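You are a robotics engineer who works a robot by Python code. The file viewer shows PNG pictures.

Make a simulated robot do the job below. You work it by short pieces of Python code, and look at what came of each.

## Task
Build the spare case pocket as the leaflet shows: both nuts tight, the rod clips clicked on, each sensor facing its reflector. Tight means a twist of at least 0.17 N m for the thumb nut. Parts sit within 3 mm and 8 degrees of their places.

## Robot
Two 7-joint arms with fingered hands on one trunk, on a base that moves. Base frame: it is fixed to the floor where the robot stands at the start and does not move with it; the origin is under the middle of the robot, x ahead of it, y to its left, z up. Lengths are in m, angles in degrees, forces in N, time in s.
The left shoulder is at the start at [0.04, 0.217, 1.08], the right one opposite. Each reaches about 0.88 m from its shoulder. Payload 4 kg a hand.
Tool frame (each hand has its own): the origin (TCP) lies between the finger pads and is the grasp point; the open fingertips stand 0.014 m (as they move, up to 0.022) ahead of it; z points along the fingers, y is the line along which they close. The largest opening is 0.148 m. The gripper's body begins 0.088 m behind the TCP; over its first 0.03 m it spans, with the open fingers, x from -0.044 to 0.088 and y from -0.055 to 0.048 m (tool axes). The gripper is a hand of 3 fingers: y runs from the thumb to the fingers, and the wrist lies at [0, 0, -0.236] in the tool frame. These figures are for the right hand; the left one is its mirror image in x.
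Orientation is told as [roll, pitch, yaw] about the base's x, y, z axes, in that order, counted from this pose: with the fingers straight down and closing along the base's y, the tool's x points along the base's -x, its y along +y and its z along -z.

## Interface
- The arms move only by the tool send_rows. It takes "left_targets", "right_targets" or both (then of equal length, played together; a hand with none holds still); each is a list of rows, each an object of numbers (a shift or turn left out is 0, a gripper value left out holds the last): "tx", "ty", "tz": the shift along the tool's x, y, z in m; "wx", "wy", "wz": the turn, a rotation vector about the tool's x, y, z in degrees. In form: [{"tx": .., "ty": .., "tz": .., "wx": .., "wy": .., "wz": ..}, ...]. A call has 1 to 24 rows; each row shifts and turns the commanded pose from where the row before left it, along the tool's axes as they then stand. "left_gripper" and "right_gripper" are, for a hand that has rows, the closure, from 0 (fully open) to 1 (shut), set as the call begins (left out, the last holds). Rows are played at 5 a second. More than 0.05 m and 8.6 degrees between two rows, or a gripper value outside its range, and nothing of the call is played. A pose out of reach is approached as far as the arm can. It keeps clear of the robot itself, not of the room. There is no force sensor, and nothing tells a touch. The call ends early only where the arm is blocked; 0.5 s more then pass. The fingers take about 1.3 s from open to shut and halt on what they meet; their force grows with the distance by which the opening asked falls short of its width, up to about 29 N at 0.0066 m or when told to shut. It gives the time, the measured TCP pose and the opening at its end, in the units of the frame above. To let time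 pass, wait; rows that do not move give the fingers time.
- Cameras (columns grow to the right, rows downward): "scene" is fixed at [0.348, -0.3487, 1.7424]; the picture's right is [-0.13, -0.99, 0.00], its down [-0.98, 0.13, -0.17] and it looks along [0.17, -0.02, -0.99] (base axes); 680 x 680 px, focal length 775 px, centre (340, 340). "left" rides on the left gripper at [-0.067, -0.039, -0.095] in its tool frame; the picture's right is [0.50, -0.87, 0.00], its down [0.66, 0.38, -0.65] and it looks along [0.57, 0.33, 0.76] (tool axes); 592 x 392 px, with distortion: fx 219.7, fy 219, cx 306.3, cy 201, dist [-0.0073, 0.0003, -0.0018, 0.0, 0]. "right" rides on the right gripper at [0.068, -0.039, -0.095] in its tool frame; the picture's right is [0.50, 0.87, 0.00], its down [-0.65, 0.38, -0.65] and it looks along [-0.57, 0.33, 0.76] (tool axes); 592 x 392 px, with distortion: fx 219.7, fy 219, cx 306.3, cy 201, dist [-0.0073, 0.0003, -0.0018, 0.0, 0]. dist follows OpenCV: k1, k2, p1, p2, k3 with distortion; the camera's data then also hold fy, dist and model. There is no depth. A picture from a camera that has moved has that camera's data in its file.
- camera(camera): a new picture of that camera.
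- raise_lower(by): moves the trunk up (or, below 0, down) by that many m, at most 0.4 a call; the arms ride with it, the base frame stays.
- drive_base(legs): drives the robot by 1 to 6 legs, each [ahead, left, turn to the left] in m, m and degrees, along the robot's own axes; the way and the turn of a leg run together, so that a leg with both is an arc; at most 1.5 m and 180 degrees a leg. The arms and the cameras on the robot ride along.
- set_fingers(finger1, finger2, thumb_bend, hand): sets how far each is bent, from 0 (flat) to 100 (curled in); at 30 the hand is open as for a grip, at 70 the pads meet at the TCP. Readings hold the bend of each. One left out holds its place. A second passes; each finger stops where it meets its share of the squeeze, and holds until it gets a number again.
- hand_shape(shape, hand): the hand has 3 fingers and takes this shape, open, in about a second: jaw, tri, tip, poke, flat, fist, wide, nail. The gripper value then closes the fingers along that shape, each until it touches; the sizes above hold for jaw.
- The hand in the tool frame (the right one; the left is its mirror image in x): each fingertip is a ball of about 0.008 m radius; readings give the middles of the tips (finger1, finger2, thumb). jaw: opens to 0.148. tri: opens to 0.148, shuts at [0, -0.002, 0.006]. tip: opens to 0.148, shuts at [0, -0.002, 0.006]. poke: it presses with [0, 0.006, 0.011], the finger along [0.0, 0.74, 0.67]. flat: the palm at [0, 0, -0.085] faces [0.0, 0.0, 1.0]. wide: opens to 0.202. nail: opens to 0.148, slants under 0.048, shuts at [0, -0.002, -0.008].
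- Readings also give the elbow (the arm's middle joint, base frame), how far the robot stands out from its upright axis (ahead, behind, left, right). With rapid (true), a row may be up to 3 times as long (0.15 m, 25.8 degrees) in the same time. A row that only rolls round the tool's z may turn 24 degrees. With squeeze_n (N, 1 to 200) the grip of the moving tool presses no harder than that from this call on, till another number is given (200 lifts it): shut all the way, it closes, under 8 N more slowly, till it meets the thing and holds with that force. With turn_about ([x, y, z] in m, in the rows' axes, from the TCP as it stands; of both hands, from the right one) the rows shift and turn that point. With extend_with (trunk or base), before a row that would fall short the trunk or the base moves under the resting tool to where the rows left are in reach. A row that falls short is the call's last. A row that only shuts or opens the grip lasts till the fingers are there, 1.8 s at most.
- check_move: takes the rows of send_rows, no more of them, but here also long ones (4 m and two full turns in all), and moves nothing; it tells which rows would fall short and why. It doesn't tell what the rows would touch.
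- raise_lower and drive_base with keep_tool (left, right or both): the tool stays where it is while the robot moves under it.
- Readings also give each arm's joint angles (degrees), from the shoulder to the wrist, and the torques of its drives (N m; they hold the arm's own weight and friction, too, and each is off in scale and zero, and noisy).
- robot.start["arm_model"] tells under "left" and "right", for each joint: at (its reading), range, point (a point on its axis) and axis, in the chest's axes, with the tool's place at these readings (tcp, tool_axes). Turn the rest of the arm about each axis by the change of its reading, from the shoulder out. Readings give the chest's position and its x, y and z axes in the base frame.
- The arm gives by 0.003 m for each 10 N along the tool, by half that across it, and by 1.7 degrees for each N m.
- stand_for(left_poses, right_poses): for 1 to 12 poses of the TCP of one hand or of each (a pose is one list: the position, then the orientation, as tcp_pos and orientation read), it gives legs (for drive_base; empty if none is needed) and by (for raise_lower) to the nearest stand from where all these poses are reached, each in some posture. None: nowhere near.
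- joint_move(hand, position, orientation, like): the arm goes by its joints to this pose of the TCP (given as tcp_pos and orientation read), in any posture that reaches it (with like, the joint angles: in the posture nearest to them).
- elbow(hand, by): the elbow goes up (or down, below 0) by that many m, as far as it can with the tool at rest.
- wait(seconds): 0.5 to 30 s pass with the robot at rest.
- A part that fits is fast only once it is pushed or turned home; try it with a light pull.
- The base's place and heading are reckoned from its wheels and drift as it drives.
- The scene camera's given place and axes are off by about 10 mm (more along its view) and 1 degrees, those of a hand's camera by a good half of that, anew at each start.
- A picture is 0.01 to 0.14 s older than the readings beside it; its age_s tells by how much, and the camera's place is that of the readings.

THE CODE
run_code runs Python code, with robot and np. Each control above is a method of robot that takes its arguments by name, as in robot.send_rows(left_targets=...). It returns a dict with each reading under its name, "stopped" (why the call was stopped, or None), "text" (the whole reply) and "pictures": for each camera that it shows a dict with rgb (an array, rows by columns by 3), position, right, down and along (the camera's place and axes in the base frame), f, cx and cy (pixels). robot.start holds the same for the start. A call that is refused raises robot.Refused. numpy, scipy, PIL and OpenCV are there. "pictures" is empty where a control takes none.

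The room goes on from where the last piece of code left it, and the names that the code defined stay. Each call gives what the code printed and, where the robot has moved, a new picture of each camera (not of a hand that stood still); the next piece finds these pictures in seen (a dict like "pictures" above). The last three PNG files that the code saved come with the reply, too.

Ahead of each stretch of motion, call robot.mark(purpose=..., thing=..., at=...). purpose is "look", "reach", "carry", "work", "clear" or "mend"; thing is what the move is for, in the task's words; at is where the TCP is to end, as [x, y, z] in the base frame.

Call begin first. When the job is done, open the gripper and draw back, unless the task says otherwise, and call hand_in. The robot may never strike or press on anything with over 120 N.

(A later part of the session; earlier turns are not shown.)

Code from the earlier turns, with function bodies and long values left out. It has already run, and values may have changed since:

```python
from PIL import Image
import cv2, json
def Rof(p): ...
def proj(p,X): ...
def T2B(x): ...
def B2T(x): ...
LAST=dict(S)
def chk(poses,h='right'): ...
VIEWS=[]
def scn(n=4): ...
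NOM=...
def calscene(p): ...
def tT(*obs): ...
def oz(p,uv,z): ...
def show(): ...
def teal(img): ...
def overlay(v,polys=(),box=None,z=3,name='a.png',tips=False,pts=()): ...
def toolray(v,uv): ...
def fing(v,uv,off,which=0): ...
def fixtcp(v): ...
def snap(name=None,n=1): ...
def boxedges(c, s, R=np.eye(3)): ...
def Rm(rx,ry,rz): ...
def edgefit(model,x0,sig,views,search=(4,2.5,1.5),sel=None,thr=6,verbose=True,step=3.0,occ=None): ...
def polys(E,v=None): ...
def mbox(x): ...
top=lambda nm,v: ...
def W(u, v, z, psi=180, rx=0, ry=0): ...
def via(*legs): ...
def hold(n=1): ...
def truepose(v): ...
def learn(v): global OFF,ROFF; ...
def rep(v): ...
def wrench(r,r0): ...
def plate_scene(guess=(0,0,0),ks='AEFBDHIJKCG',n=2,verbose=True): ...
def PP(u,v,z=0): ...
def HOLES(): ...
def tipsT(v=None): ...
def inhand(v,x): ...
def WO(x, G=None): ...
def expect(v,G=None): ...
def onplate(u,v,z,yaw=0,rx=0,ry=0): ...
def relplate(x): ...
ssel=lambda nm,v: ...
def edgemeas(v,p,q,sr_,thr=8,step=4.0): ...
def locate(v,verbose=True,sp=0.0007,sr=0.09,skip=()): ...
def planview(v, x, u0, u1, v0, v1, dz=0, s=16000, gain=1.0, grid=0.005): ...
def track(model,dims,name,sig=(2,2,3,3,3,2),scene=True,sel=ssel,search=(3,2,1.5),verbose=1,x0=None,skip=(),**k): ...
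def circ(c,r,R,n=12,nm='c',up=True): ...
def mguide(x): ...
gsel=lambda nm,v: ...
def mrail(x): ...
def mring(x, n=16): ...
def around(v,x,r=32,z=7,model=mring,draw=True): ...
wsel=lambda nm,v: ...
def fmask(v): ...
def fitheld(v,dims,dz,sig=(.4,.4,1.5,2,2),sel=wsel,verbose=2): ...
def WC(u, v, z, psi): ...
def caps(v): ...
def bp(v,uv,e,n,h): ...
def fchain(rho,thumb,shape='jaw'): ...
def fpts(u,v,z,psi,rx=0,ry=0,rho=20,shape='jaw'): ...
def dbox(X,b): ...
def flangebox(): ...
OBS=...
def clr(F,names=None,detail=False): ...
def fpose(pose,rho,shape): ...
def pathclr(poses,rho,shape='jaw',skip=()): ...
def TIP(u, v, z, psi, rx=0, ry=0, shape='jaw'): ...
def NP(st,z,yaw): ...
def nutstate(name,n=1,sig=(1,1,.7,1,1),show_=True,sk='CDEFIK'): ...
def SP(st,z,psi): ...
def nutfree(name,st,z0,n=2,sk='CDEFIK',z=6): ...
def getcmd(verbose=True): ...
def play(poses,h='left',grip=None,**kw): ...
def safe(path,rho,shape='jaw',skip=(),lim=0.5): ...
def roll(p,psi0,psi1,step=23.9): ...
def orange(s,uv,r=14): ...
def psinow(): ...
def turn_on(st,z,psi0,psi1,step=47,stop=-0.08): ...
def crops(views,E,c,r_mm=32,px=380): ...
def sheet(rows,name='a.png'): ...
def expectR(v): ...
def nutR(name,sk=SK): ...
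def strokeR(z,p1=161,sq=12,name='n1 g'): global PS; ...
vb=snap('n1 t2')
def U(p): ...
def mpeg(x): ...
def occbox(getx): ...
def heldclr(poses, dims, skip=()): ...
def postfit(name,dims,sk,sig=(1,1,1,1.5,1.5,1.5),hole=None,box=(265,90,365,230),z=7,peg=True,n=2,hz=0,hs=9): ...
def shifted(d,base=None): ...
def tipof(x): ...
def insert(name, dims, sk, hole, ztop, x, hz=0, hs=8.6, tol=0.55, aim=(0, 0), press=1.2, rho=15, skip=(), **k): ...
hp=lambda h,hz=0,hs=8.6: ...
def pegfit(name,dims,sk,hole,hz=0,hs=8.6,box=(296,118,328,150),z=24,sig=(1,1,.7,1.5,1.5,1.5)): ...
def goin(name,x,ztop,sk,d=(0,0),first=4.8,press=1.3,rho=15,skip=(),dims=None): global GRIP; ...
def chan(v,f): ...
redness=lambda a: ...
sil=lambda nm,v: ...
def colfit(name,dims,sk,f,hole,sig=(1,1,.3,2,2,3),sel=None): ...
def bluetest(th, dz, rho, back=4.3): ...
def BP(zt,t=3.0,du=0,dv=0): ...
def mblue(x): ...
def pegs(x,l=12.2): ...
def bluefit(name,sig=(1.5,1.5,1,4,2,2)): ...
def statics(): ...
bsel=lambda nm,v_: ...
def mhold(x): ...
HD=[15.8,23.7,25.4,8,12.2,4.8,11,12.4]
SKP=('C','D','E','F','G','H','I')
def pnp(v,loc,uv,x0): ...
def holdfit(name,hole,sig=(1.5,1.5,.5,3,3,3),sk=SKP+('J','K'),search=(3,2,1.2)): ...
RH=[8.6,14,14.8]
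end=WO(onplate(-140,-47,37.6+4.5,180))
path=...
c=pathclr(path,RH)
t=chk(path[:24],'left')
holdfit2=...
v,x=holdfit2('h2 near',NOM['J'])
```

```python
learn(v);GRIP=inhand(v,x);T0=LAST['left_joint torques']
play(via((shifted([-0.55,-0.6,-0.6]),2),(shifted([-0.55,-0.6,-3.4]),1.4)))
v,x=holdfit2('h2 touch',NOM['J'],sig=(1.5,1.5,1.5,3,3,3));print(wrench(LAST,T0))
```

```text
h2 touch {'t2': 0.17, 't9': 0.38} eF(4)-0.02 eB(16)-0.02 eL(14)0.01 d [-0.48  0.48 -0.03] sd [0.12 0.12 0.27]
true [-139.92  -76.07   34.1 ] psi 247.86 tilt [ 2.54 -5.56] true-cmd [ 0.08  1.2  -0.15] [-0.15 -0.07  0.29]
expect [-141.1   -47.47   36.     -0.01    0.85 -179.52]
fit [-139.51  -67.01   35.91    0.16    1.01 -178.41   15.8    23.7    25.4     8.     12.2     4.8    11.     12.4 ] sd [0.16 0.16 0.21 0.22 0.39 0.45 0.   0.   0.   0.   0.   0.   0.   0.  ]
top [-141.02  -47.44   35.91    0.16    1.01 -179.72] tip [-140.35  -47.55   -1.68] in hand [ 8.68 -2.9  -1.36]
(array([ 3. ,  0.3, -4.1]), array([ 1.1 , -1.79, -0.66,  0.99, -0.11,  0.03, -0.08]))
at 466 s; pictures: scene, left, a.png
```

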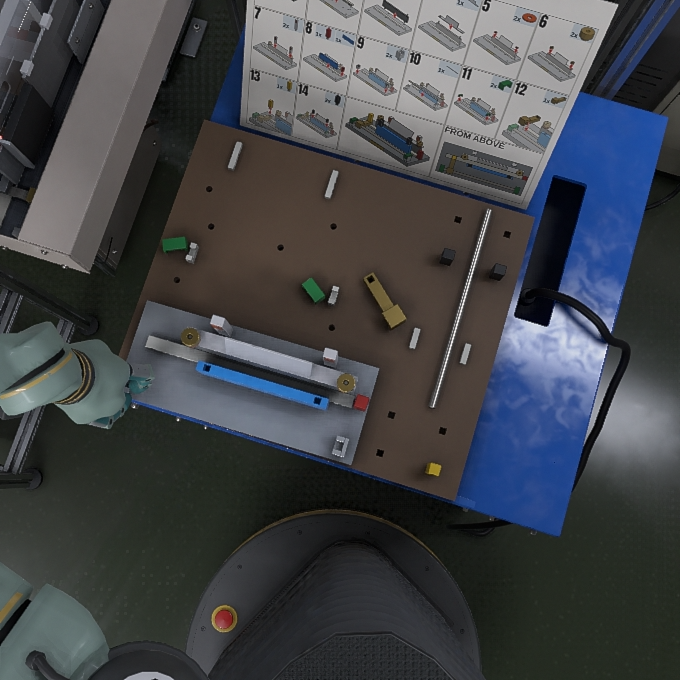

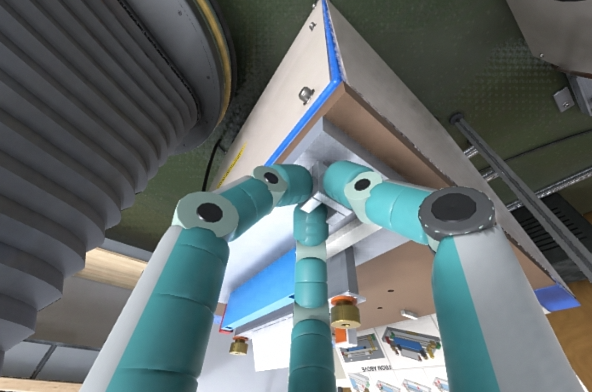

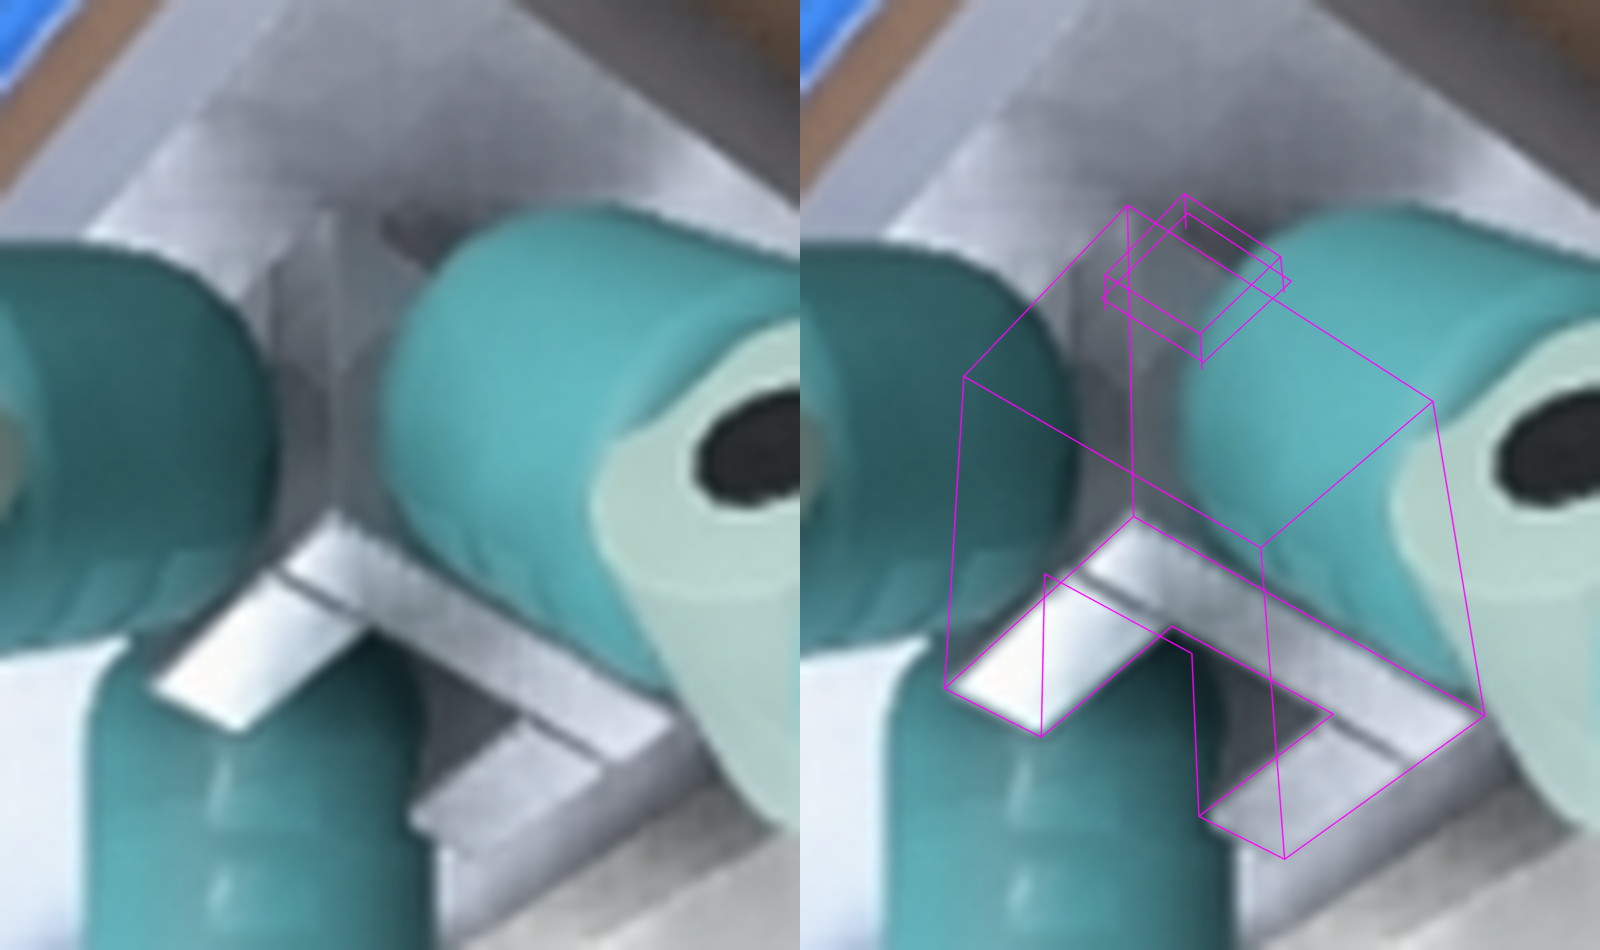

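```python
play(safe(via((shifted([0.4,0.15,-3]),2),(shifted([0.7,0.3,-11.2]),2.2)),RH))
v,x=holdfit2('h2 home',NOM['J'],sig=(1.5,1.5,1.5,3,3,3));print(wrench(LAST,T0))
```

```text
clear {'plate': 8.1} rows 6 ['every row is in reach']
h2 home {'t2': 0.26, 't9': 0.23} eF(5)-0.06 eR(3)-0.00 eB(18)0.01 eL(6)0.02 d [-0.93  0.06 -0.24] sd [0.12 0.12 0.25]
true [-138.97  -76.16   23.66] psi 247.81 tilt [ 2.64 -5.51] true-cmd [0.34 0.81 0.61] [-0.04 -0.02  0.24]
expect [-140.14  -47.59   25.57   -0.12    0.81 -179.57]
fit [-138.19  -66.72   25.67    0.88    1.31 -178.63   15.8    23.7    25.4     8.     12.2     4.8    11.     12.4 ] sd [0.26 0.25 0.3  0.3  0.7  0.42 0.   0.   0.   0.   0.   0.   0.   0.  ]
top [-139.69  -47.19   25.67    0.88    1.31 -179.94] tip [-138.83  -47.76  -11.92] in hand [ 9.18 -2.7  -1.49]
(array([ 3.1, -0. , -4.8]), array([ 0.63, -2.03, -0.56,  1.06, -0.08,  0.13,  0.05]))
at 467 s; pictures: scene, left, a.png
```

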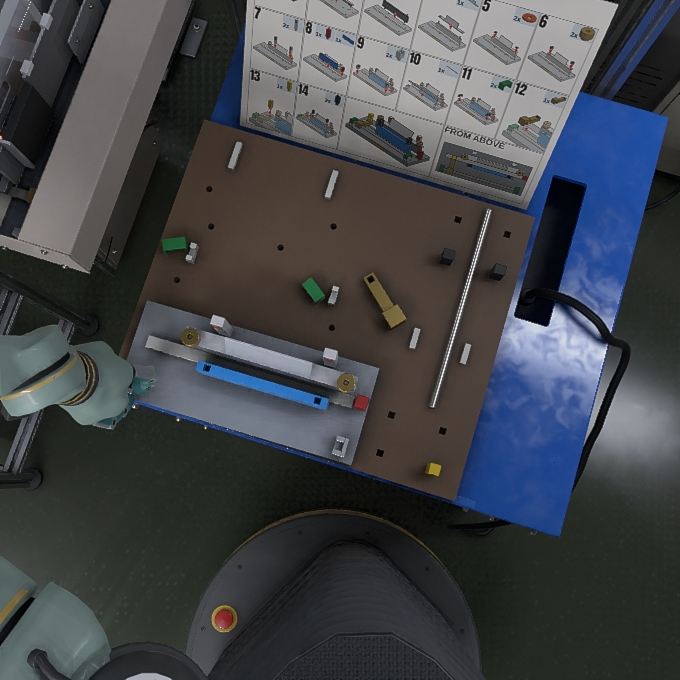

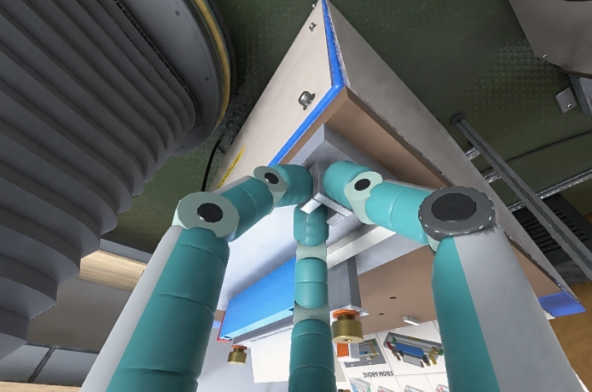

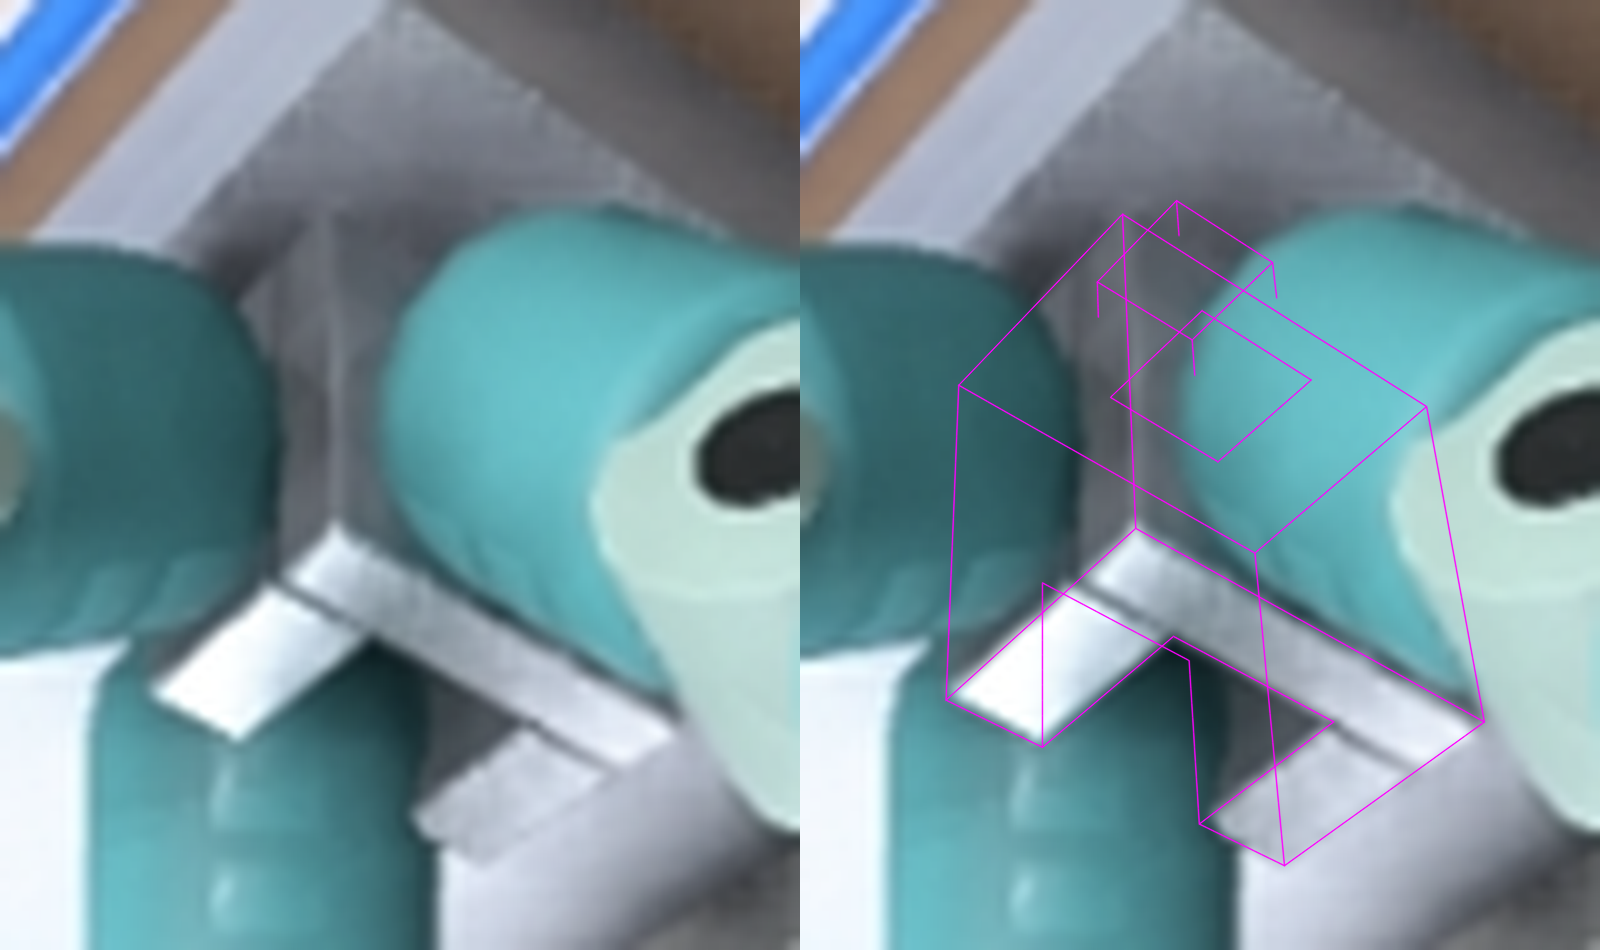

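```python
OBS['hJ']=np.r_[onplate(-140,-47,25.7,180),15.8,23.7,25.7]
S9=calscene(scn(8));S9['name']='sc9'
VN={w['name']:w for w in VIEWS if w.get('name')}
print(list(VN))
im=Image.fromarray(S9['rgb']).crop((230,0,620,215)).resize((1560,860),Image.LANCZOS);im.save('a.png')
im=Image.fromarray(S9['rgb']).crop((140,190,540,430)).resize((1600,960),Image.LANCZOS);im.save('b.png')
```

```text
['drive', 'over', 'leaflet', 'b1', 'b2', 'b3', 'nail', 'nail2', 'jaw', 'jaw2', 'push', 'at strip', 'gripped', 'lifted', 'nail pre', 'nail down', 'nail down2', 'nail shut', 'nail lift', 'nail lift2', 'nail lift3', 'strip over', 'strip near', 'strip in', 'strip in2', 'strip push', 'strip pull', 'press', 'pre dark', 'pre dark2', 'dark grip', 'dark lifted', 'dark over', 'dark near', 'dark in', 'dark home', 'dark pull', 'dark pull2', 'after dark', 'pre guide', 'guide grip', 'guide lifted', 'guide over', 'guide near', 'guide on', 'guide down', 'after guide', 'pre w2', 'w2 down', 'w2 up', 'w2 over', 'w2 near', 'w2 left', 'pre w1', 'w1 up', 'w1 over', 'w1 near', 'over n2', 'pre n2', 'n2 grip', 'n2 up', 'n2 over', 'n2 near', 'n2 on', 'n2 on2', 'n2 on3', 'n2 s1', 'n2 f1', 'n2 f2', 'n2 g2', 'n2 s2', 'n2 g3', 'n2 s3', 'n2 g4', 'n2 s4', 'n2 g5', 'n2 s5', 'n2 g6', 'n2 s6', 'n2 g7', 'n2 s7', 'n2 g8', 'n2 s8', 'n2 g9', 'n2 t0', 'n2 s9', 'n2 t1', 'n2 t2', 'n2 s10', 'n2 done', 'pre n1', 'n1 up', 'n1 over', 'n1 on', 'n1 on2', 'n1 s1', 'n1 g', 'n1 s', 'n1 g11', 'n1 t0', 'n1 t1', 'n1 t2', 'n1 t3', 'n1 t4', 'n1 done', 'pre r1', 'r1 grip', 'r1 up', 'r1 over', 'r1 near', 'r1 in', 'r1 home', 'r1 press', 'r1 pull', 'r1 left', 'pre r2', 'r2 up', 'r2 over', 'r2 near', 'r2 in', 'r2 again', 'r2 again2', 'r2 near3', 'r2 in2', 'r2 home', 'r2 left', 'pre red', 'red up', 'red over', 'red near', 'red in', 'red stuck', 'red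 slide', 'red try', 'red home', 'red left', 'pre blue', 'blue grip', 'blue up', 'blue over', 'blue near', 'blue in', 'blue in2', 'blue rel', 'blue left', 'pre h1', 'h1 grip', 'h1 up', 'h1 over', 'h1 near', 'h1 near2', 'h1 touch', 'h1 in', 'h1 home', 'pre h2', 'h2 grip', 'h2 up', 'h2 over', 'h2 near', 'h2 touch', 'h2 home']
at 467 s; pictures: a.png, b.png
```

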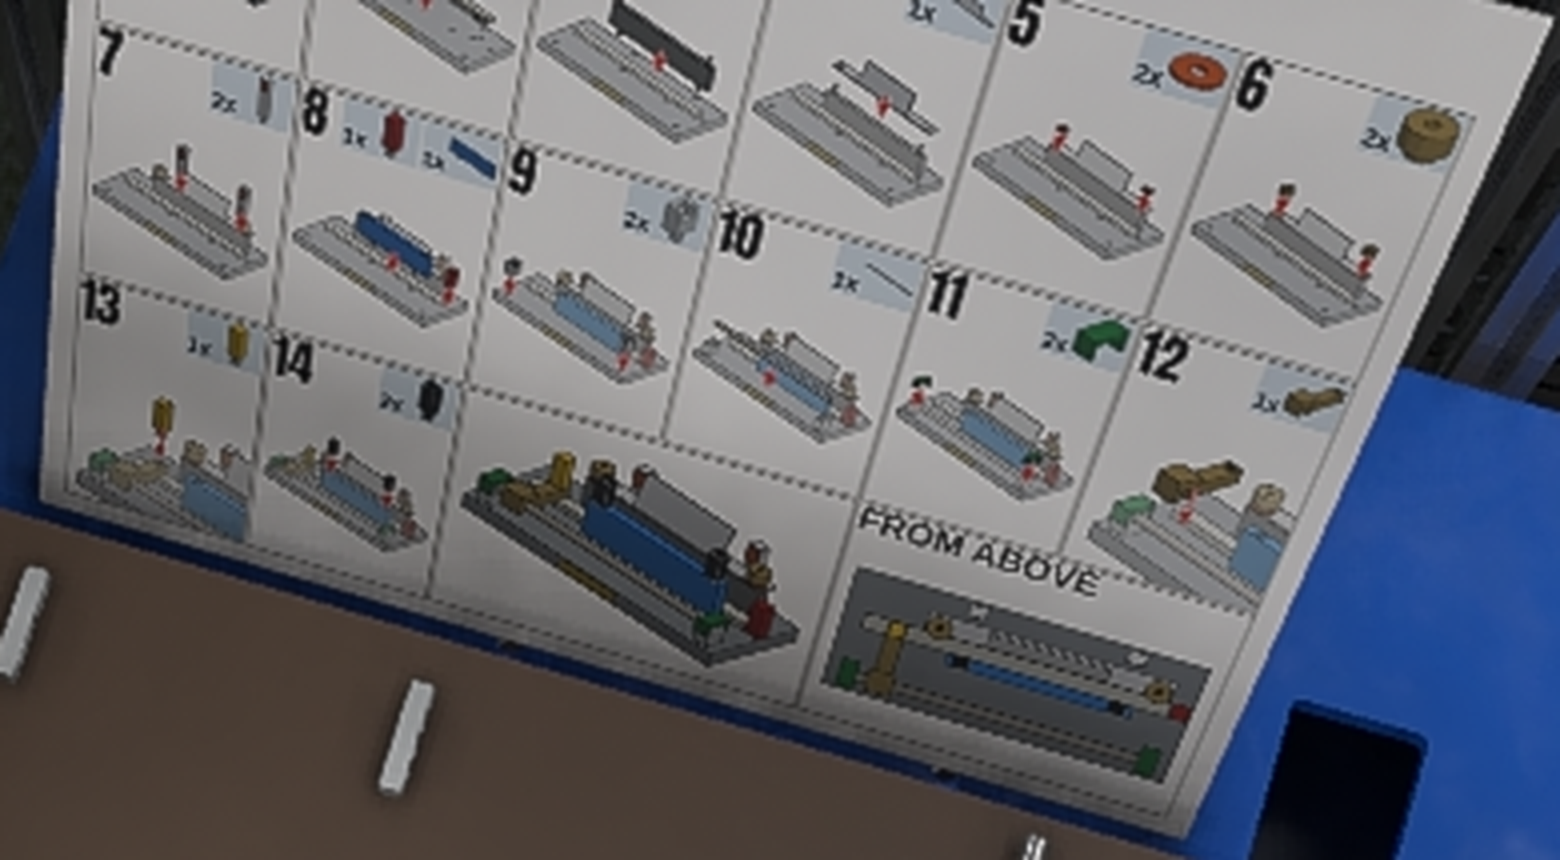

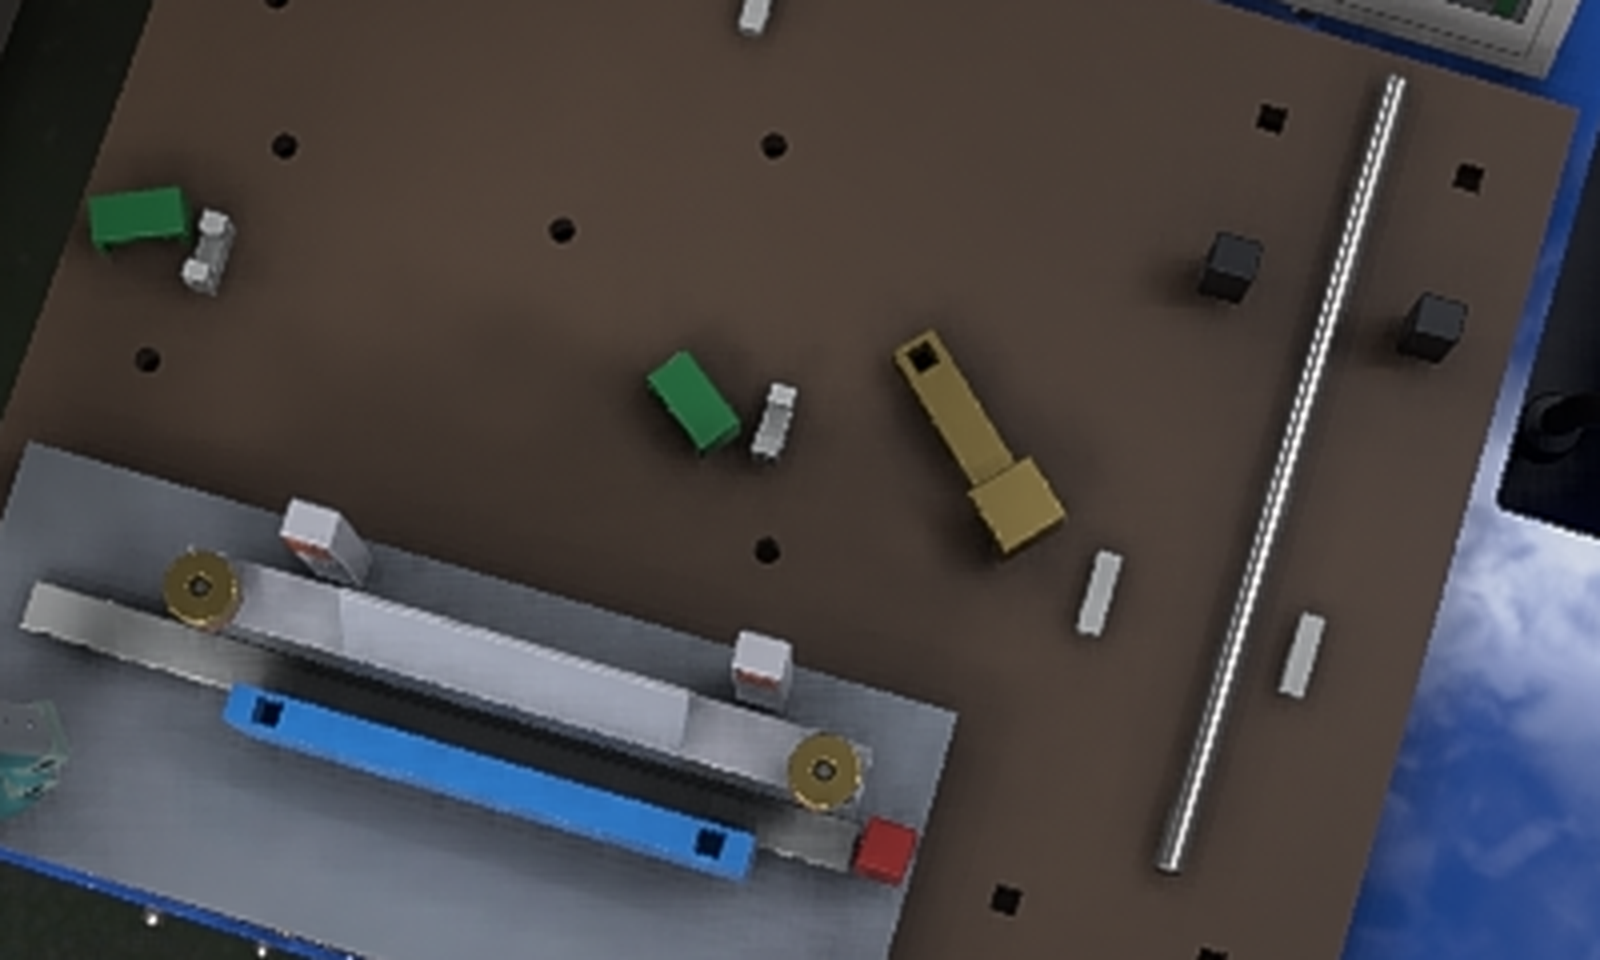

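```python
w=VN['leaflet'];Image.fromarray(w['rgb']).resize((1776,1176),Image.LANCZOS).save('a.png')
# list stored views by distance to each part
def nearviews(c,n=8,minang=0):
    out=[]
    for w in VIEWS:
        if 'position' not in w or not w.get('name'):continue
        X=T2B(np.array(c,float)/1e3);Xc=Rof(w)@(X-w['position'])
        if Xc[2]<0.03:continue
        uv=proj(w,X)
        if not(15<uv[0]<577 and 15<uv[1]<377):continue
        if teal(w['rgb'][int(uv[1])-6:int(uv[1])+7,int(uv[0])-6:int(uv[0])+7]).mean()>0.2:continue
        out.append((round(Xc[2]*1e3),w))
    out.sort(key=lambda a:a[0]);return out
for nm,c in dict(rod=(236,166,-12),rodN=(233,25,-12),clip1=(45,128,-8),clip2=(-153,129,-8),push=(150,132,-5)).items():
    print(nm,[(d,w['name']) for d,w in nearviews(c)[:16]])
```

```text
rod [(109, 'pre h2'), (115, 'h2 up'), (155, 'n1 s1'), (190, 'pre w1'), (192, 'w1 up'), (198, 'pre n1'), (214, 'guide down'), (216, 'n1 up'), (217, 'dark home'), (218, 'over'), (219, 'dark in'), (219, 'dark pull'), (219, 'dark pull2'), (222, 'guide on'), (223, 'w2 near'), (225, 'guide over')]
rodN [(97, 'h1 grip'), (115, 'pre h1'), (122, 'h1 up'), (166, 'n1 g'), (167, 'n1 on2'), (167, 'n1 g'), (167, 'n1 g'), (168, 'n1 g'), (168, 'n1 g'), (168, 'n1 g'), (168, 'n1 g'), (169, 'n1 on'), (169, 'n1 g'), (169, 'n1 g'), (181, 'n1 over'), (184, 'r2 home')]
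clip1 [(112, 'w2 down'), (119, 'dark home'), (122, 'dark in'), (122, 'dark pull'), (122, 'dark pull2'), (124, 'n2 done'), (126, 'n2 grip'), (126, 'n2 s9'), (132, 'n2 s4'), (132, 'n2 s5'), (132, 'n2 s6'), (132, 'n2 s7'), (132, 'n2 s8'), (135, 'pre n1'), (137, 'n2 s3'), (139, 'n2 s2')]
clip2 [(124, 'n2 grip'), (135, 'guide grip'), (140, 'pre n2'), (155, 'n2 f1'), (157, 'n2 up'), (158, 'pre guide'), (159, 'b2'), (160, 'n2 g9'), (161, 'n2 t0'), (182, 'n2 t1'), (182, 'n2 t2'), (214, 'h2 home'), (222, 'h2 touch'), (224, 'h2 near'), (227, 'h2 over'), (242, 'n2 s10')]
push [(101, 'red home'), (107, 'red try'), (109, 'red over'), (109, 'red slide'), (111, 'red in'), (111, 'red stuck'), (112, 'red near'), (118, 'n1 t1'), (119, 'n1 done'), (122, 'n1 t4'), (125, 'n1 s1'), (139, 'blue in2'), (140, 'red left'), (140, 'blue rel'), (142, 'blue in'), (145, 'h2 grip')]
at 467 s; pictures: a.png
```

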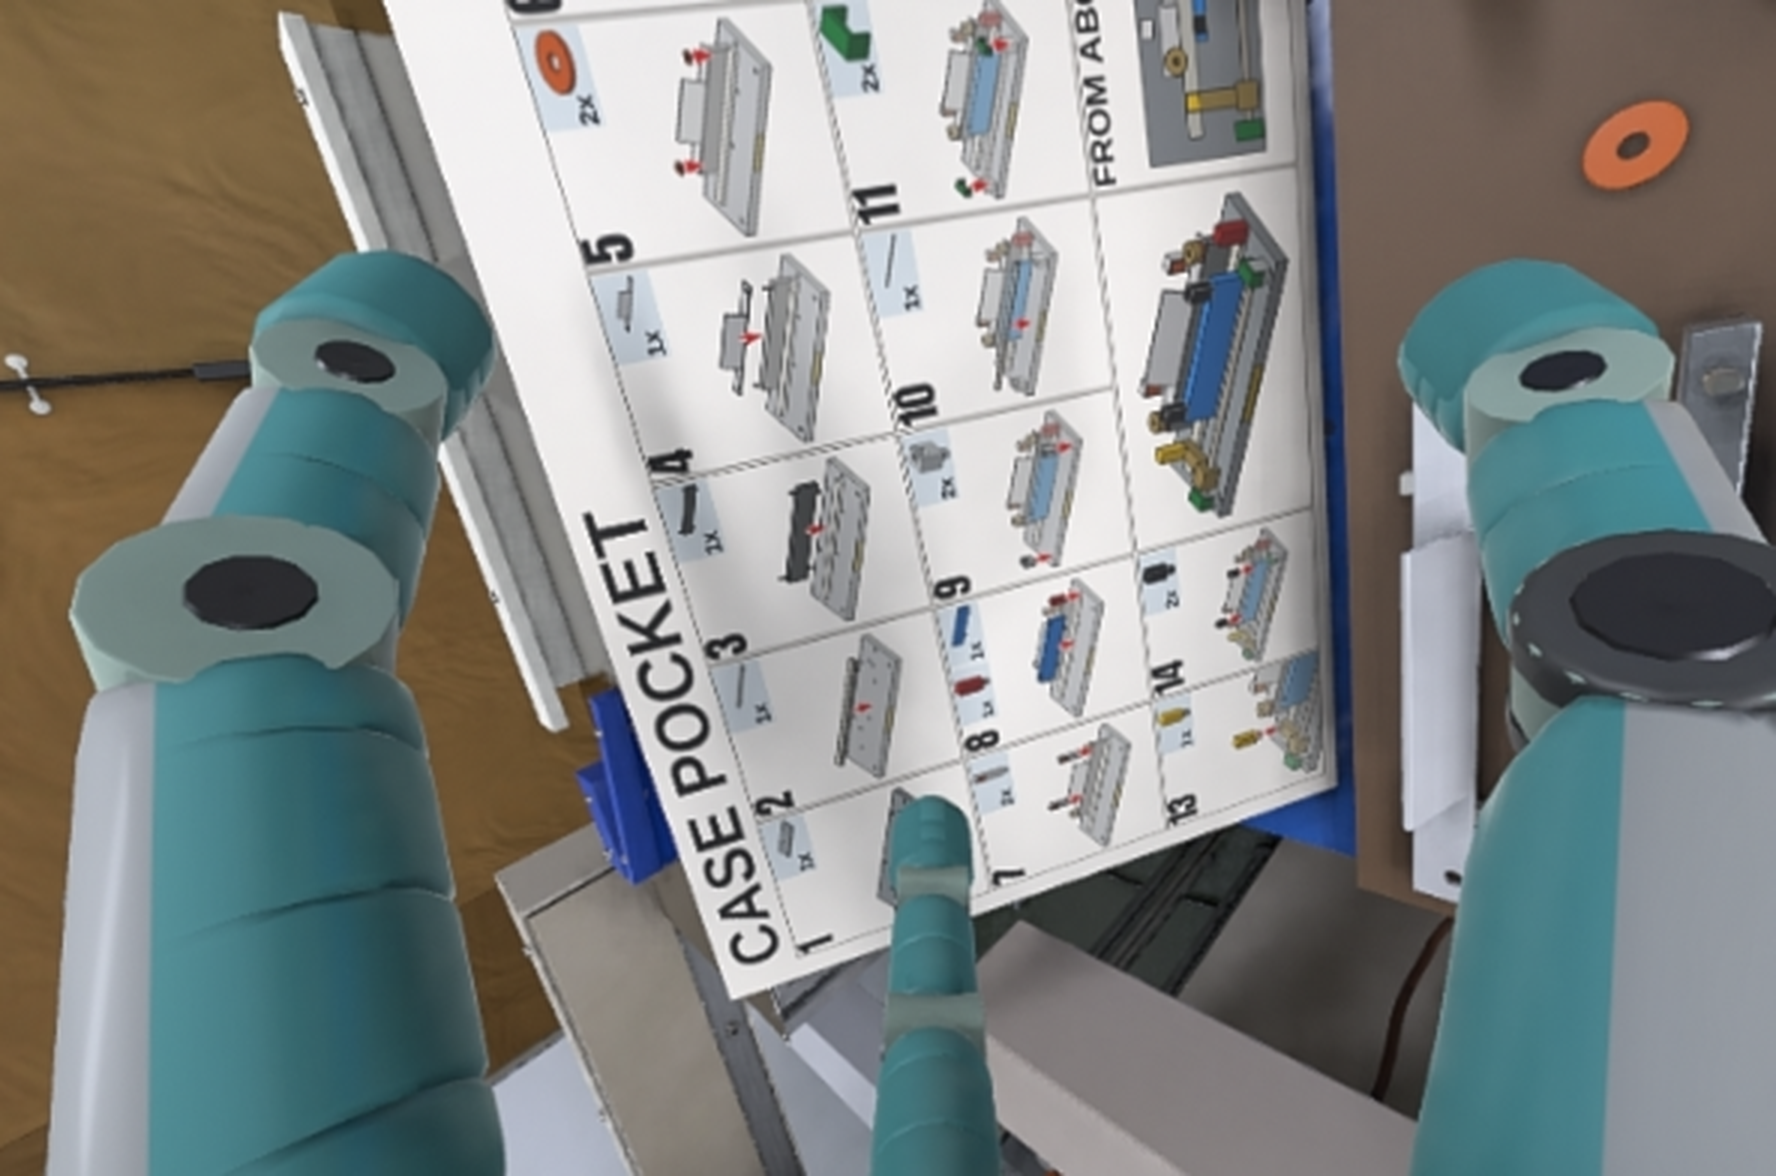

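```python
def mrod(views):
    cams=[B2T(w['position'])*1e3 for w in views]
    def m(x):
        # centre u,v,z | rx(unused),ry,yaw | L,r   (axis along local u)
        R=Rm(*x[3:6]);a=R[:,0];c=np.array(x[:3]);p,q=c-a*x[6]/2,c+a*x[6]/2;E=[]
        for w,cam in zip(views,cams):
            d=cam-c;d=d-a*(d@a);D_=np.linalg.norm(d);d/=D_;n=np.cross(a,d);s=x[7]/D_
            for sg in(-1,1):
                o=x[7]*(sg*n*np.sqrt(1-s*s)+d*s)
                for k in range(4):E.append((p+(q-p)*k/4+o,p+(q-p)*(k+1)/4+o,d,d,w['name']+'|s'))
            for e,sg in((p,-1),(q,1)):
                far=-1 if (cam-e)@a*sg>0 else 1   # the rim that makes the outline
                th=np.radians([-40,0,40]);pts=[e+x[7]*(far*d*np.cos(t)+n*np.sin(t)) for t in th]
                for k in range(2):E.append((pts[k],pts[k+1],(cam-e)/np.linalg.norm(cam-e),d,w['name']+'|e'))
        return E
    return m
rsel=lambda nm,w:nm.split('|')[0]==w['name']
print(B2T(S9['position'])*1e3)
print(oz(S9,[140+1168/4,190+868/4],-12.3),oz(S9,[140+1397/4,190+78/4],-12.3))
vs=[S9]+[VN[k] for k in('pre h2','h2 up','pre h1','h1 up','pre r1','pre r2','r1 up')]
xr=edgefit(mrod(vs),[236,166,-12.3,0,0,88.5,285,5],[3,3,1,0,0.1,1,4,0.5],vs,search=(3,2,1.2),sel=rsel,step=3,verbose=1,thr=5)
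a=Rm(*xr[3:6])[:,0];ends=[xr[:3]-a*xr[6]/2,xr[:3]+a*xr[6]/2];print(ends)
rows=[]
for e,ws in zip(ends,([S9,VN['pre h1'],VN['h1 up'],VN['h1 grip']],[S9,VN['pre r1'],VN['pre r2'],VN['r1 up']])):
    rows.append([crops([w],mrod([w])(xr),e,16,400)[0] for w in ws])
sheet(rows)
```

```text
[ 146.9703  -86.2983 1005.3335]
[240.8  26.  -12.3] [237.8 308.8 -12.3]
fit [237.57 165.46 -10.77   0.    -0.65  90.02 283.74   2.83] sd [0.02 0.09 0.06 0.   0.04 0.01 0.19 0.02]
[array([237.6273,  23.6003, -12.3832]), array([237.5222, 307.3214,  -9.1515])]
at 467 s; pictures: a.png
```

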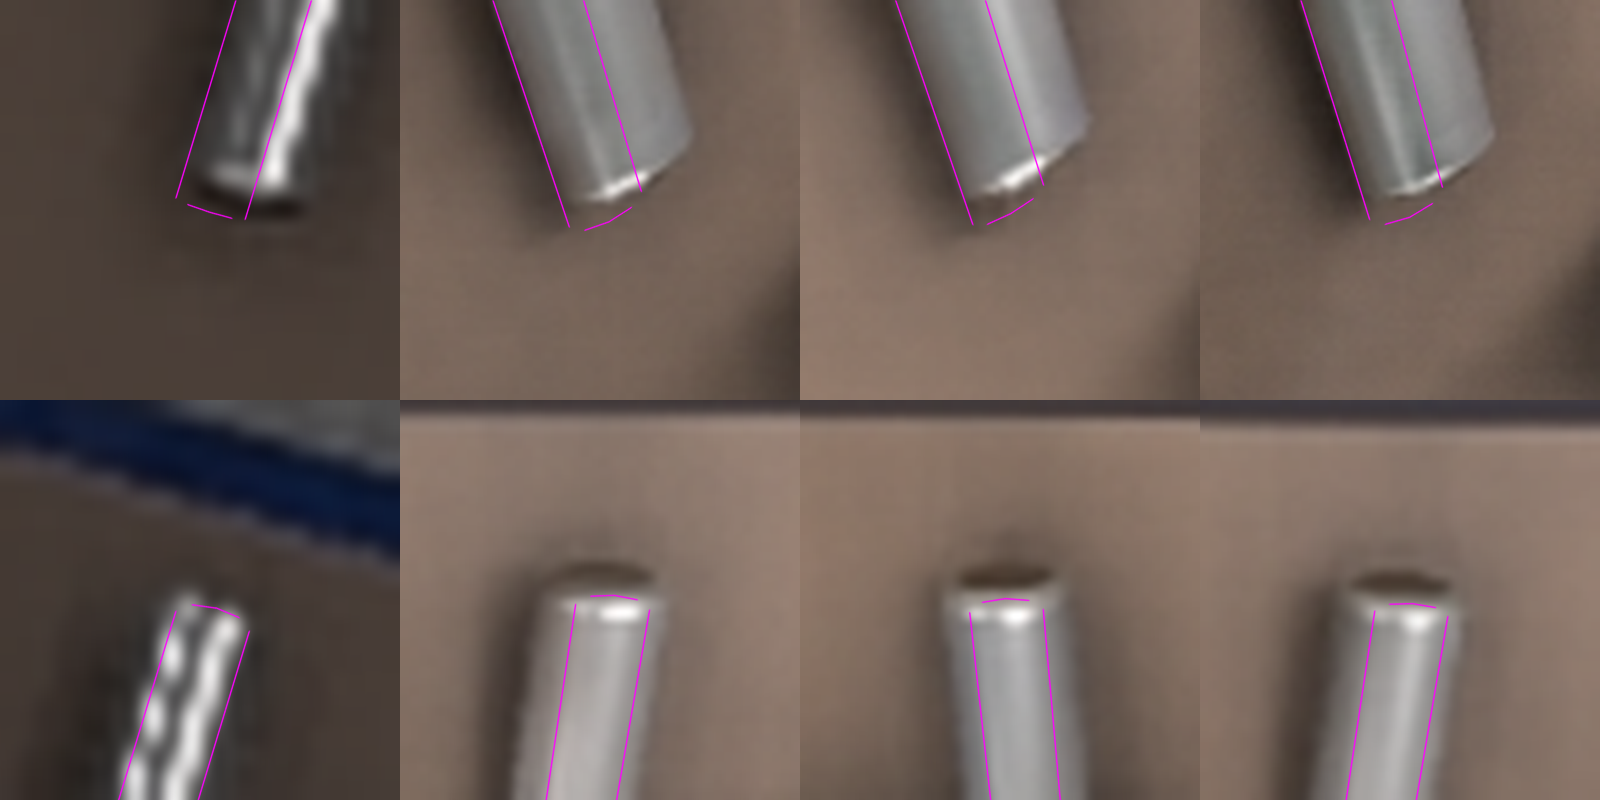

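```python
def brown(a):
    a=cv2.GaussianBlur(a,(0,0),0.5);return 60+900*(a[...,0]-a[...,2])/(a.sum(2)+20)
vb=[chan(w,brown) for w in vs]
xr=edgefit(mrod(vb),[239.3,167.2,-12.3,0,0,90.6,284,5],[2,2,0.3,0,0.05,1,3,0.3],vb,search=(2.5,1.5,1.2),sel=rsel,step=3,verbose=1,thr=5)
a=Rm(*xr[3:6])[:,0];ends=[xr[:3]-a*xr[6]/2,xr[:3]+a*xr[6]/2];print(ends)
rows=[]
for e,ws in zip(ends,([S9,VN['pre h1'],VN['h1 up'],VN['h1 grip']],[S9,VN['pre r1'],VN['pre r2'],VN['r1 up']])):
    rows.append([crops([w],mrod([w])(xr),e,16,400)[0] for w in ws])
rows.append([crops([w],mrod([w])(xr),c_,22,400)[0] for w,c_ in ((S9,xr[:3]),(VN['pre h2'],(239,120,-12)),(VN['h2 up'],(239,150,-12)),(VN['pre h2'],(240,60,-12)))])
sheet(rows)
```

```text
Traceback (most recent call last):
  File "code194", line 3, in <module>
    vb=[chan(w,brown) for w in vs]
        ~~~~^^^^^^^^^
  File "code152", line 2, in chan
    w=dict(v);fmask(v);w['fm']=v['fm'];a=v['rgb'].astype(np.float32);w['rgb']=np.repeat(np.clip(f(a),0,255)[...,None],3,2);return w
                               ~^^^^^^
KeyError: 'fm'
at 467 s; pictures: none, as the robot has not moved
```

```python
def chan(v,f):
    w=dict(v);w['fm']=fmask(v);a=v['rgb'].astype(np.float32);w['rgb']=np.repeat(np.clip(f(a),0,255)[...,None],3,2);return w
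vb=[chan(w,brown) for w in vs]
xr=edgefit(mrod(vb),[239.3,167.2,-12.3,0,0,90.6,284,5],[2,2,0.3,0,0.05,1,3,0.3],vb,search=(2.5,1.5,1.2),sel=rsel,step=3,verbose=1,thr=5)
a=Rm(*xr[3:6])[:,0];ends=[xr[:3]-a*xr[6]/2,xr[:3]+a*xr[6]/2];print(ends)
rows=[]
for e,ws in zip(ends,([S9,VN['pre h1'],VN['h1 up'],VN['h1 grip']],[S9,VN['pre r1'],VN['pre r2'],VN['r1 up']])):
    rows.append([crops([w],mrod([w])(xr),e,16,400)[0] for w in ws])
rows.append([crops([w],mrod([w])(xr),c_,22,400)[0] for w,c_ in ((S9,xr[:3]),(VN['pre h2'],(239,120,-12)),(VN['h2 up'],(239,150,-12)),(VN['pre h2'],(240,60,-12)))])
sheet(rows)
```

```text
fit [238.63 166.99 -12.48   0.    -0.11  90.56 283.11   5.14] sd [0.02 0.06 0.07 0.   0.03 0.01 0.11 0.02]
[array([240.0115,  25.4421, -12.7535]), array([237.2409, 308.5358, -12.1966])]
at 467 s; pictures: a.png
```

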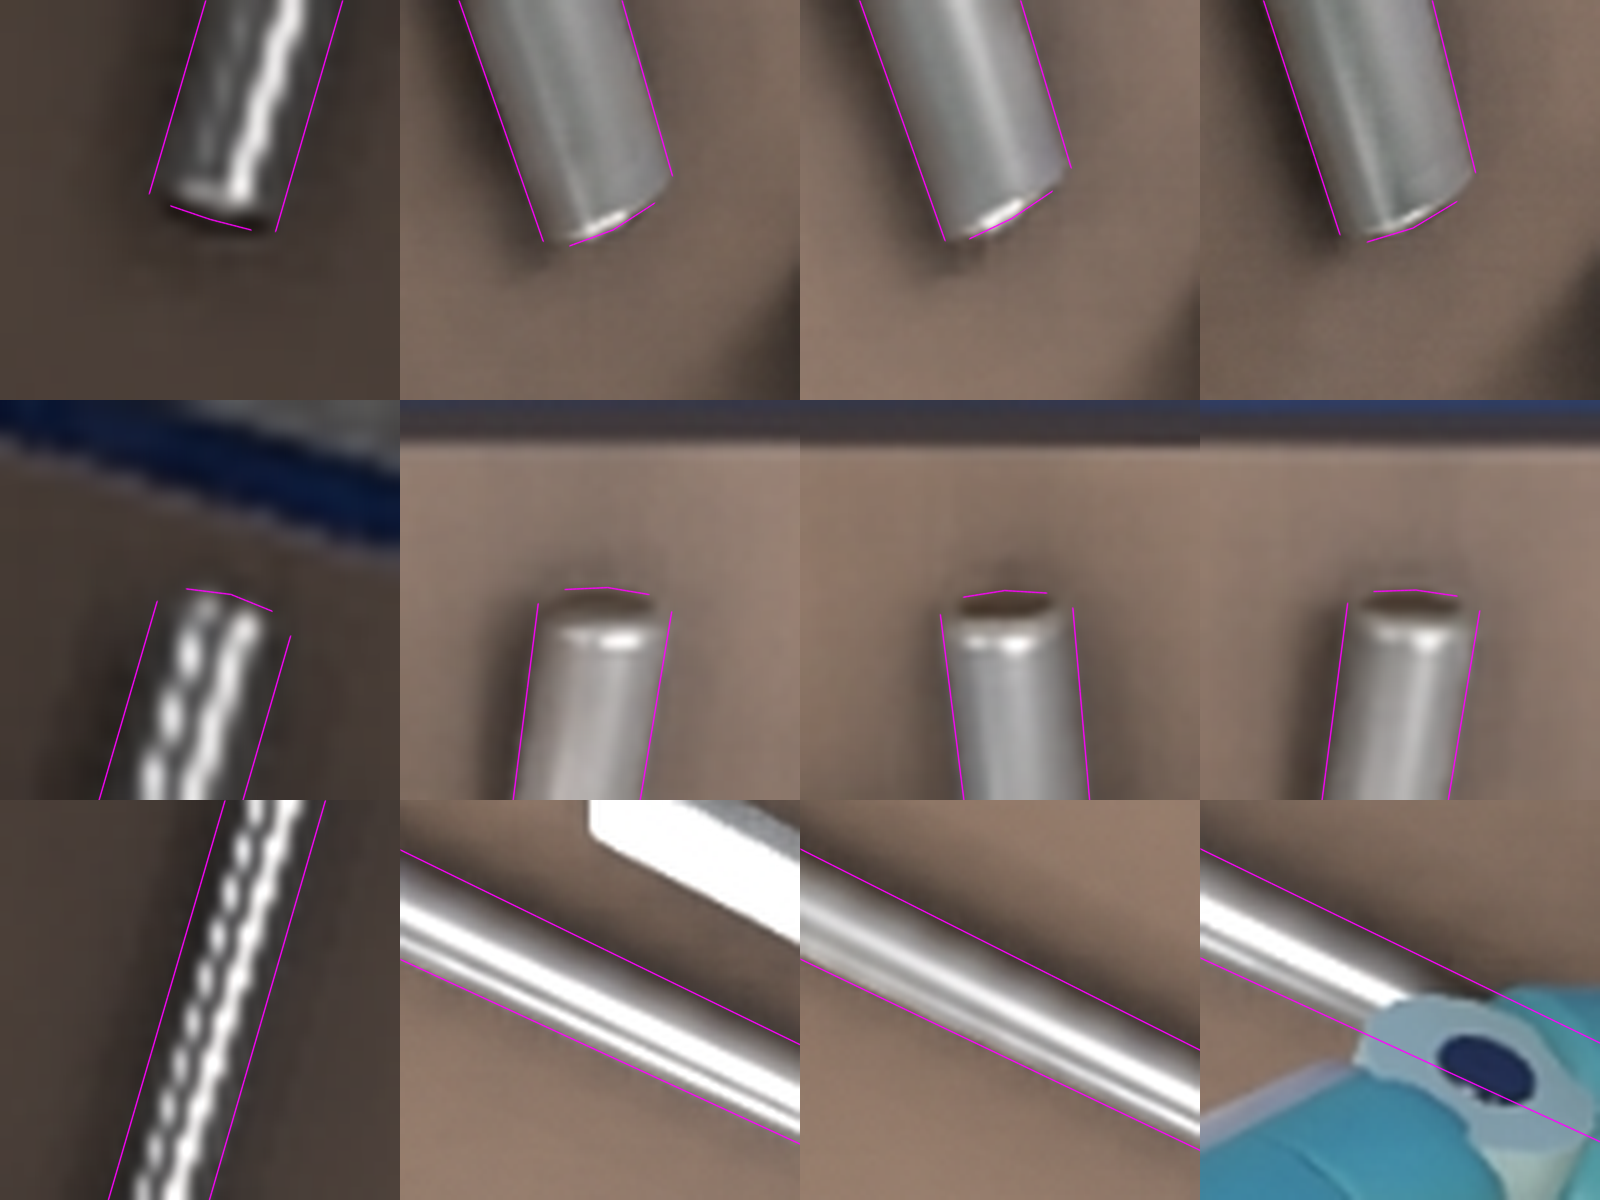

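```python
XR=xr.copy();OBS['rod']=np.r_[238.63,167,-7.4,0,0,90.56,284,10,10]
for k in ('nail pre','nail down','nail down2','nail shut','nail lift','nail lift3','strip over','pre w2','w2 down','w2 up'):
    w=VN[k];print(k,truepose(w)[0].round(1),round(truepose(w)[1],1),(np.array(w['tips'])*1e3).round(1).tolist())
print([j['range'] for j in robot.start['arm_model']['left']['joints']] if 'joints' in robot.start['arm_model']['left'] else robot.start['arm_model']['left'])
for shape,zt in(('nail',13.5),('jaw',26)):
  for psi,off in((1.3,4.3),(181.3,-4.3)):
    for rx in(-5,0,5,10):
        c=PP(0,-47+off,zt);p=W(*c,psi,rx,0)
        print(shape,psi,rx,[clr(fpose(p,rho,shape),['blueP'],True) for rho in(17.3,22)])
print(LAST['left_joint angles'],LAST.keys())
```

```text
nail pre [-51.6  81.8   7.6] 180.5 [[-21.2, 12.2, -7.8], [21.4, 13.1, -8.9], [-0.6, -25.1, -8.6]]
nail down [-52.   81.8 -18.4] 180.5 [[-21.2, 12.2, -7.8], [21.4, 13.1, -8.9], [-0.6, -25.1, -8.6]]
nail down2 [-51.6  81.5 -19.3] 180.5 [[-21.2, 12.2, -7.8], [21.4, 13.1, -8.9], [-0.1, -23.7, -7.8]]
nail shut [-51.3  81.5 -18.7] 180.5 [[-14.8, 9.5, -7.8], [15.8, 8.6, -8.5], [-0.4, -21.6, -8.8]]
nail lift [-51.5  80.3 -12.2] 180.5 [[-7.9, 8.8, -9.8], [10.7, 8.3, -9.6], [0.1, -19.1, -9.5]]
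nail lift3 [-50.7  81.2  23.3] 180.0 [[-10.3, 8.0, -9.9], [10.4, 7.8, -10.2], [0.0, -19.8, -8.2]]
strip over [-23.  -10.8  17.1] 181.1 [[-10.3, 8.0, -9.9], [10.4, 7.8, -10.2], [-0.3, -19.8, -8.7]]
pre w2 [ 40.8 163.8   8.8] 193.0 [[-21.2, 11.5, -8.0], [19.9, 12.0, -7.7], [0.1, -24.0, -7.9]]
w2 down [ 43.4 163.3 -19.6] 193.0 [[-19.5, 11.5, -8.4], [19.9, 12.0, -7.7], [0.3, -24.1, -8.7]]
w2 up [ 42.7 163.7  10.3] 192.9 [[-12.6, 6.7, -7.6], [13.2, 7.1, -8.0], [-0.2, -15.3, -7.8]]
{'at': [116.5, 6.34, -94.65, 86.99, -99.02, 109.36, -45.64], 'range': [[-66.0, 170.0], [-23.0, 147.0], [-147.0, 147.0], [2.0, 144.0], [-164.0, 164.0], [-164.0, 164.0], [-172.0, 172.0]], 'point': [[0.0356, 0.1485, 0.0007], [0.0356, 0.2186, 0.0006], [0.1328, 0.2308, 0.0495], [0.3638, 0.2295, 0.1632], [0.4063, 0.147, 0.1768], [0.4405, -0.0388, 0.1773], [0.441, -0.0389, 0.1223]], 'axis': [[0.0, -1.0, 0.0019], [-0.4499, 0.0017, 0.8931], [-0.8876, -0.1113, -0.447], [0.4405, 0.0789, -0.8943], [-0.1812, 0.9835, -0.0025], [0.6016, 0.6207, 0.5028], [-0.0073, 0.0028, 1.0]], 'slides': [False, False, False, False, False, False, False], 'tcp': [0.4423, -0.0394, -0.0584], 'tool_axes': [[-1.0, -0.0002, -0.0073], [-0.0002, 1.0, -0.0028], [0.0073, -0.0028, -1.0]]}
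nail 1.3 -5 [{'blueP': [-3.9, -4.2, 43.7]}, {'blueP': [-5.2, -5.3, 48.4]}]
nail 1.3 0 [{'blueP': [-0.2, -0.4, 44.5]}, {'blueP': [-1.5, -1.8, 49.2]}]
nail 1.3 5 [{'blueP': [3.4, 3.1, 45.1]}, {'blueP': [2.1, 1.7, 49.8]}]
nail 1.3 10 [{'blueP': [6.9, 6.5, 45.6]}, {'blueP': [5.5, 5.1, 50.3]}]
nail 181.3 -5 [{'blueP': [43.7, 43.8, -15.5]}, {'blueP': [46.0, 46.1, -14.6]}]
nail 181.3 0 [{'blueP': [44.4, 44.5, -12.8]}, {'blueP': [46.7, 46.9, -14.3]}]
nail 181.3 5 [{'blueP': [45.1, 45.2, -9.3]}, {'blueP': [47.4, 47.5, -11.7]}]
nail 181.3 10 [{'blueP': [45.6, 45.8, -6.0]}, {'blueP': [47.9, 48.1, -8.7]}]
jaw 1.3 -5 [{'blueP': [3.5, 3.4, 44.9]}, {'blueP': [2.0, 1.8, 49.6]}]
jaw 1.3 0 [{'blueP': [6.1, 5.9, 44.5]}, {'blueP': [4.5, 4.3, 49.2]}]
jaw 1.3 5 [{'blueP': [8.4, 8.2, 44.0]}, {'blueP': [6.8, 6.5, 48.6]}]
jaw 1.3 10 [{'blueP': [10.6, 10.3, 43.3]}, {'blueP': [8.9, 8.5, 47.9]}]
jaw 181.3 -5 [{'blueP': [44.9, 45.0, -4.6]}, {'blueP': [47.2, 47.3, -7.2]}]
jaw 181.3 0 [{'blueP': [44.4, 44.5, -0.7]}, {'blueP': [46.7, 46.9, -3.3]}]
jaw 181.3 5 [{'blueP': [43.9, 44.0, 2.9]}, {'blueP': [46.2, 46.3, 0.2]}]
jaw 181.3 10 [{'blueP': [43.3, 43.4, 6.4]}, {'blueP': [45.6, 45.7, 3.6]}]
[55.2, 105.3, -117.0, 121.8, -132.0, 34.2, 118.2] dict_keys(['stopped', 'text', 'time', 'left_tcp_pos', 'left_orientation', 'left_width', 'left_shape', 'left_bend', 'left_fingertips', 'left_joint angles', 'left_joint torques', 'left_elbow', 'right_tcp_pos', 'right_orientation', 'right_width', 'right_shape', 'right_bend', 'right_fingertips', 'right_joint angles', 'right_joint torques', 'right_elbow', "left joints allow a turn about the tool's z of", 'trunk travel left (down, up)', 'robot x, y, heading', 'stands out', 'chest position', 'chest axes', 'pictures'])
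at 467 s; pictures: none, as the robot has not moved
```

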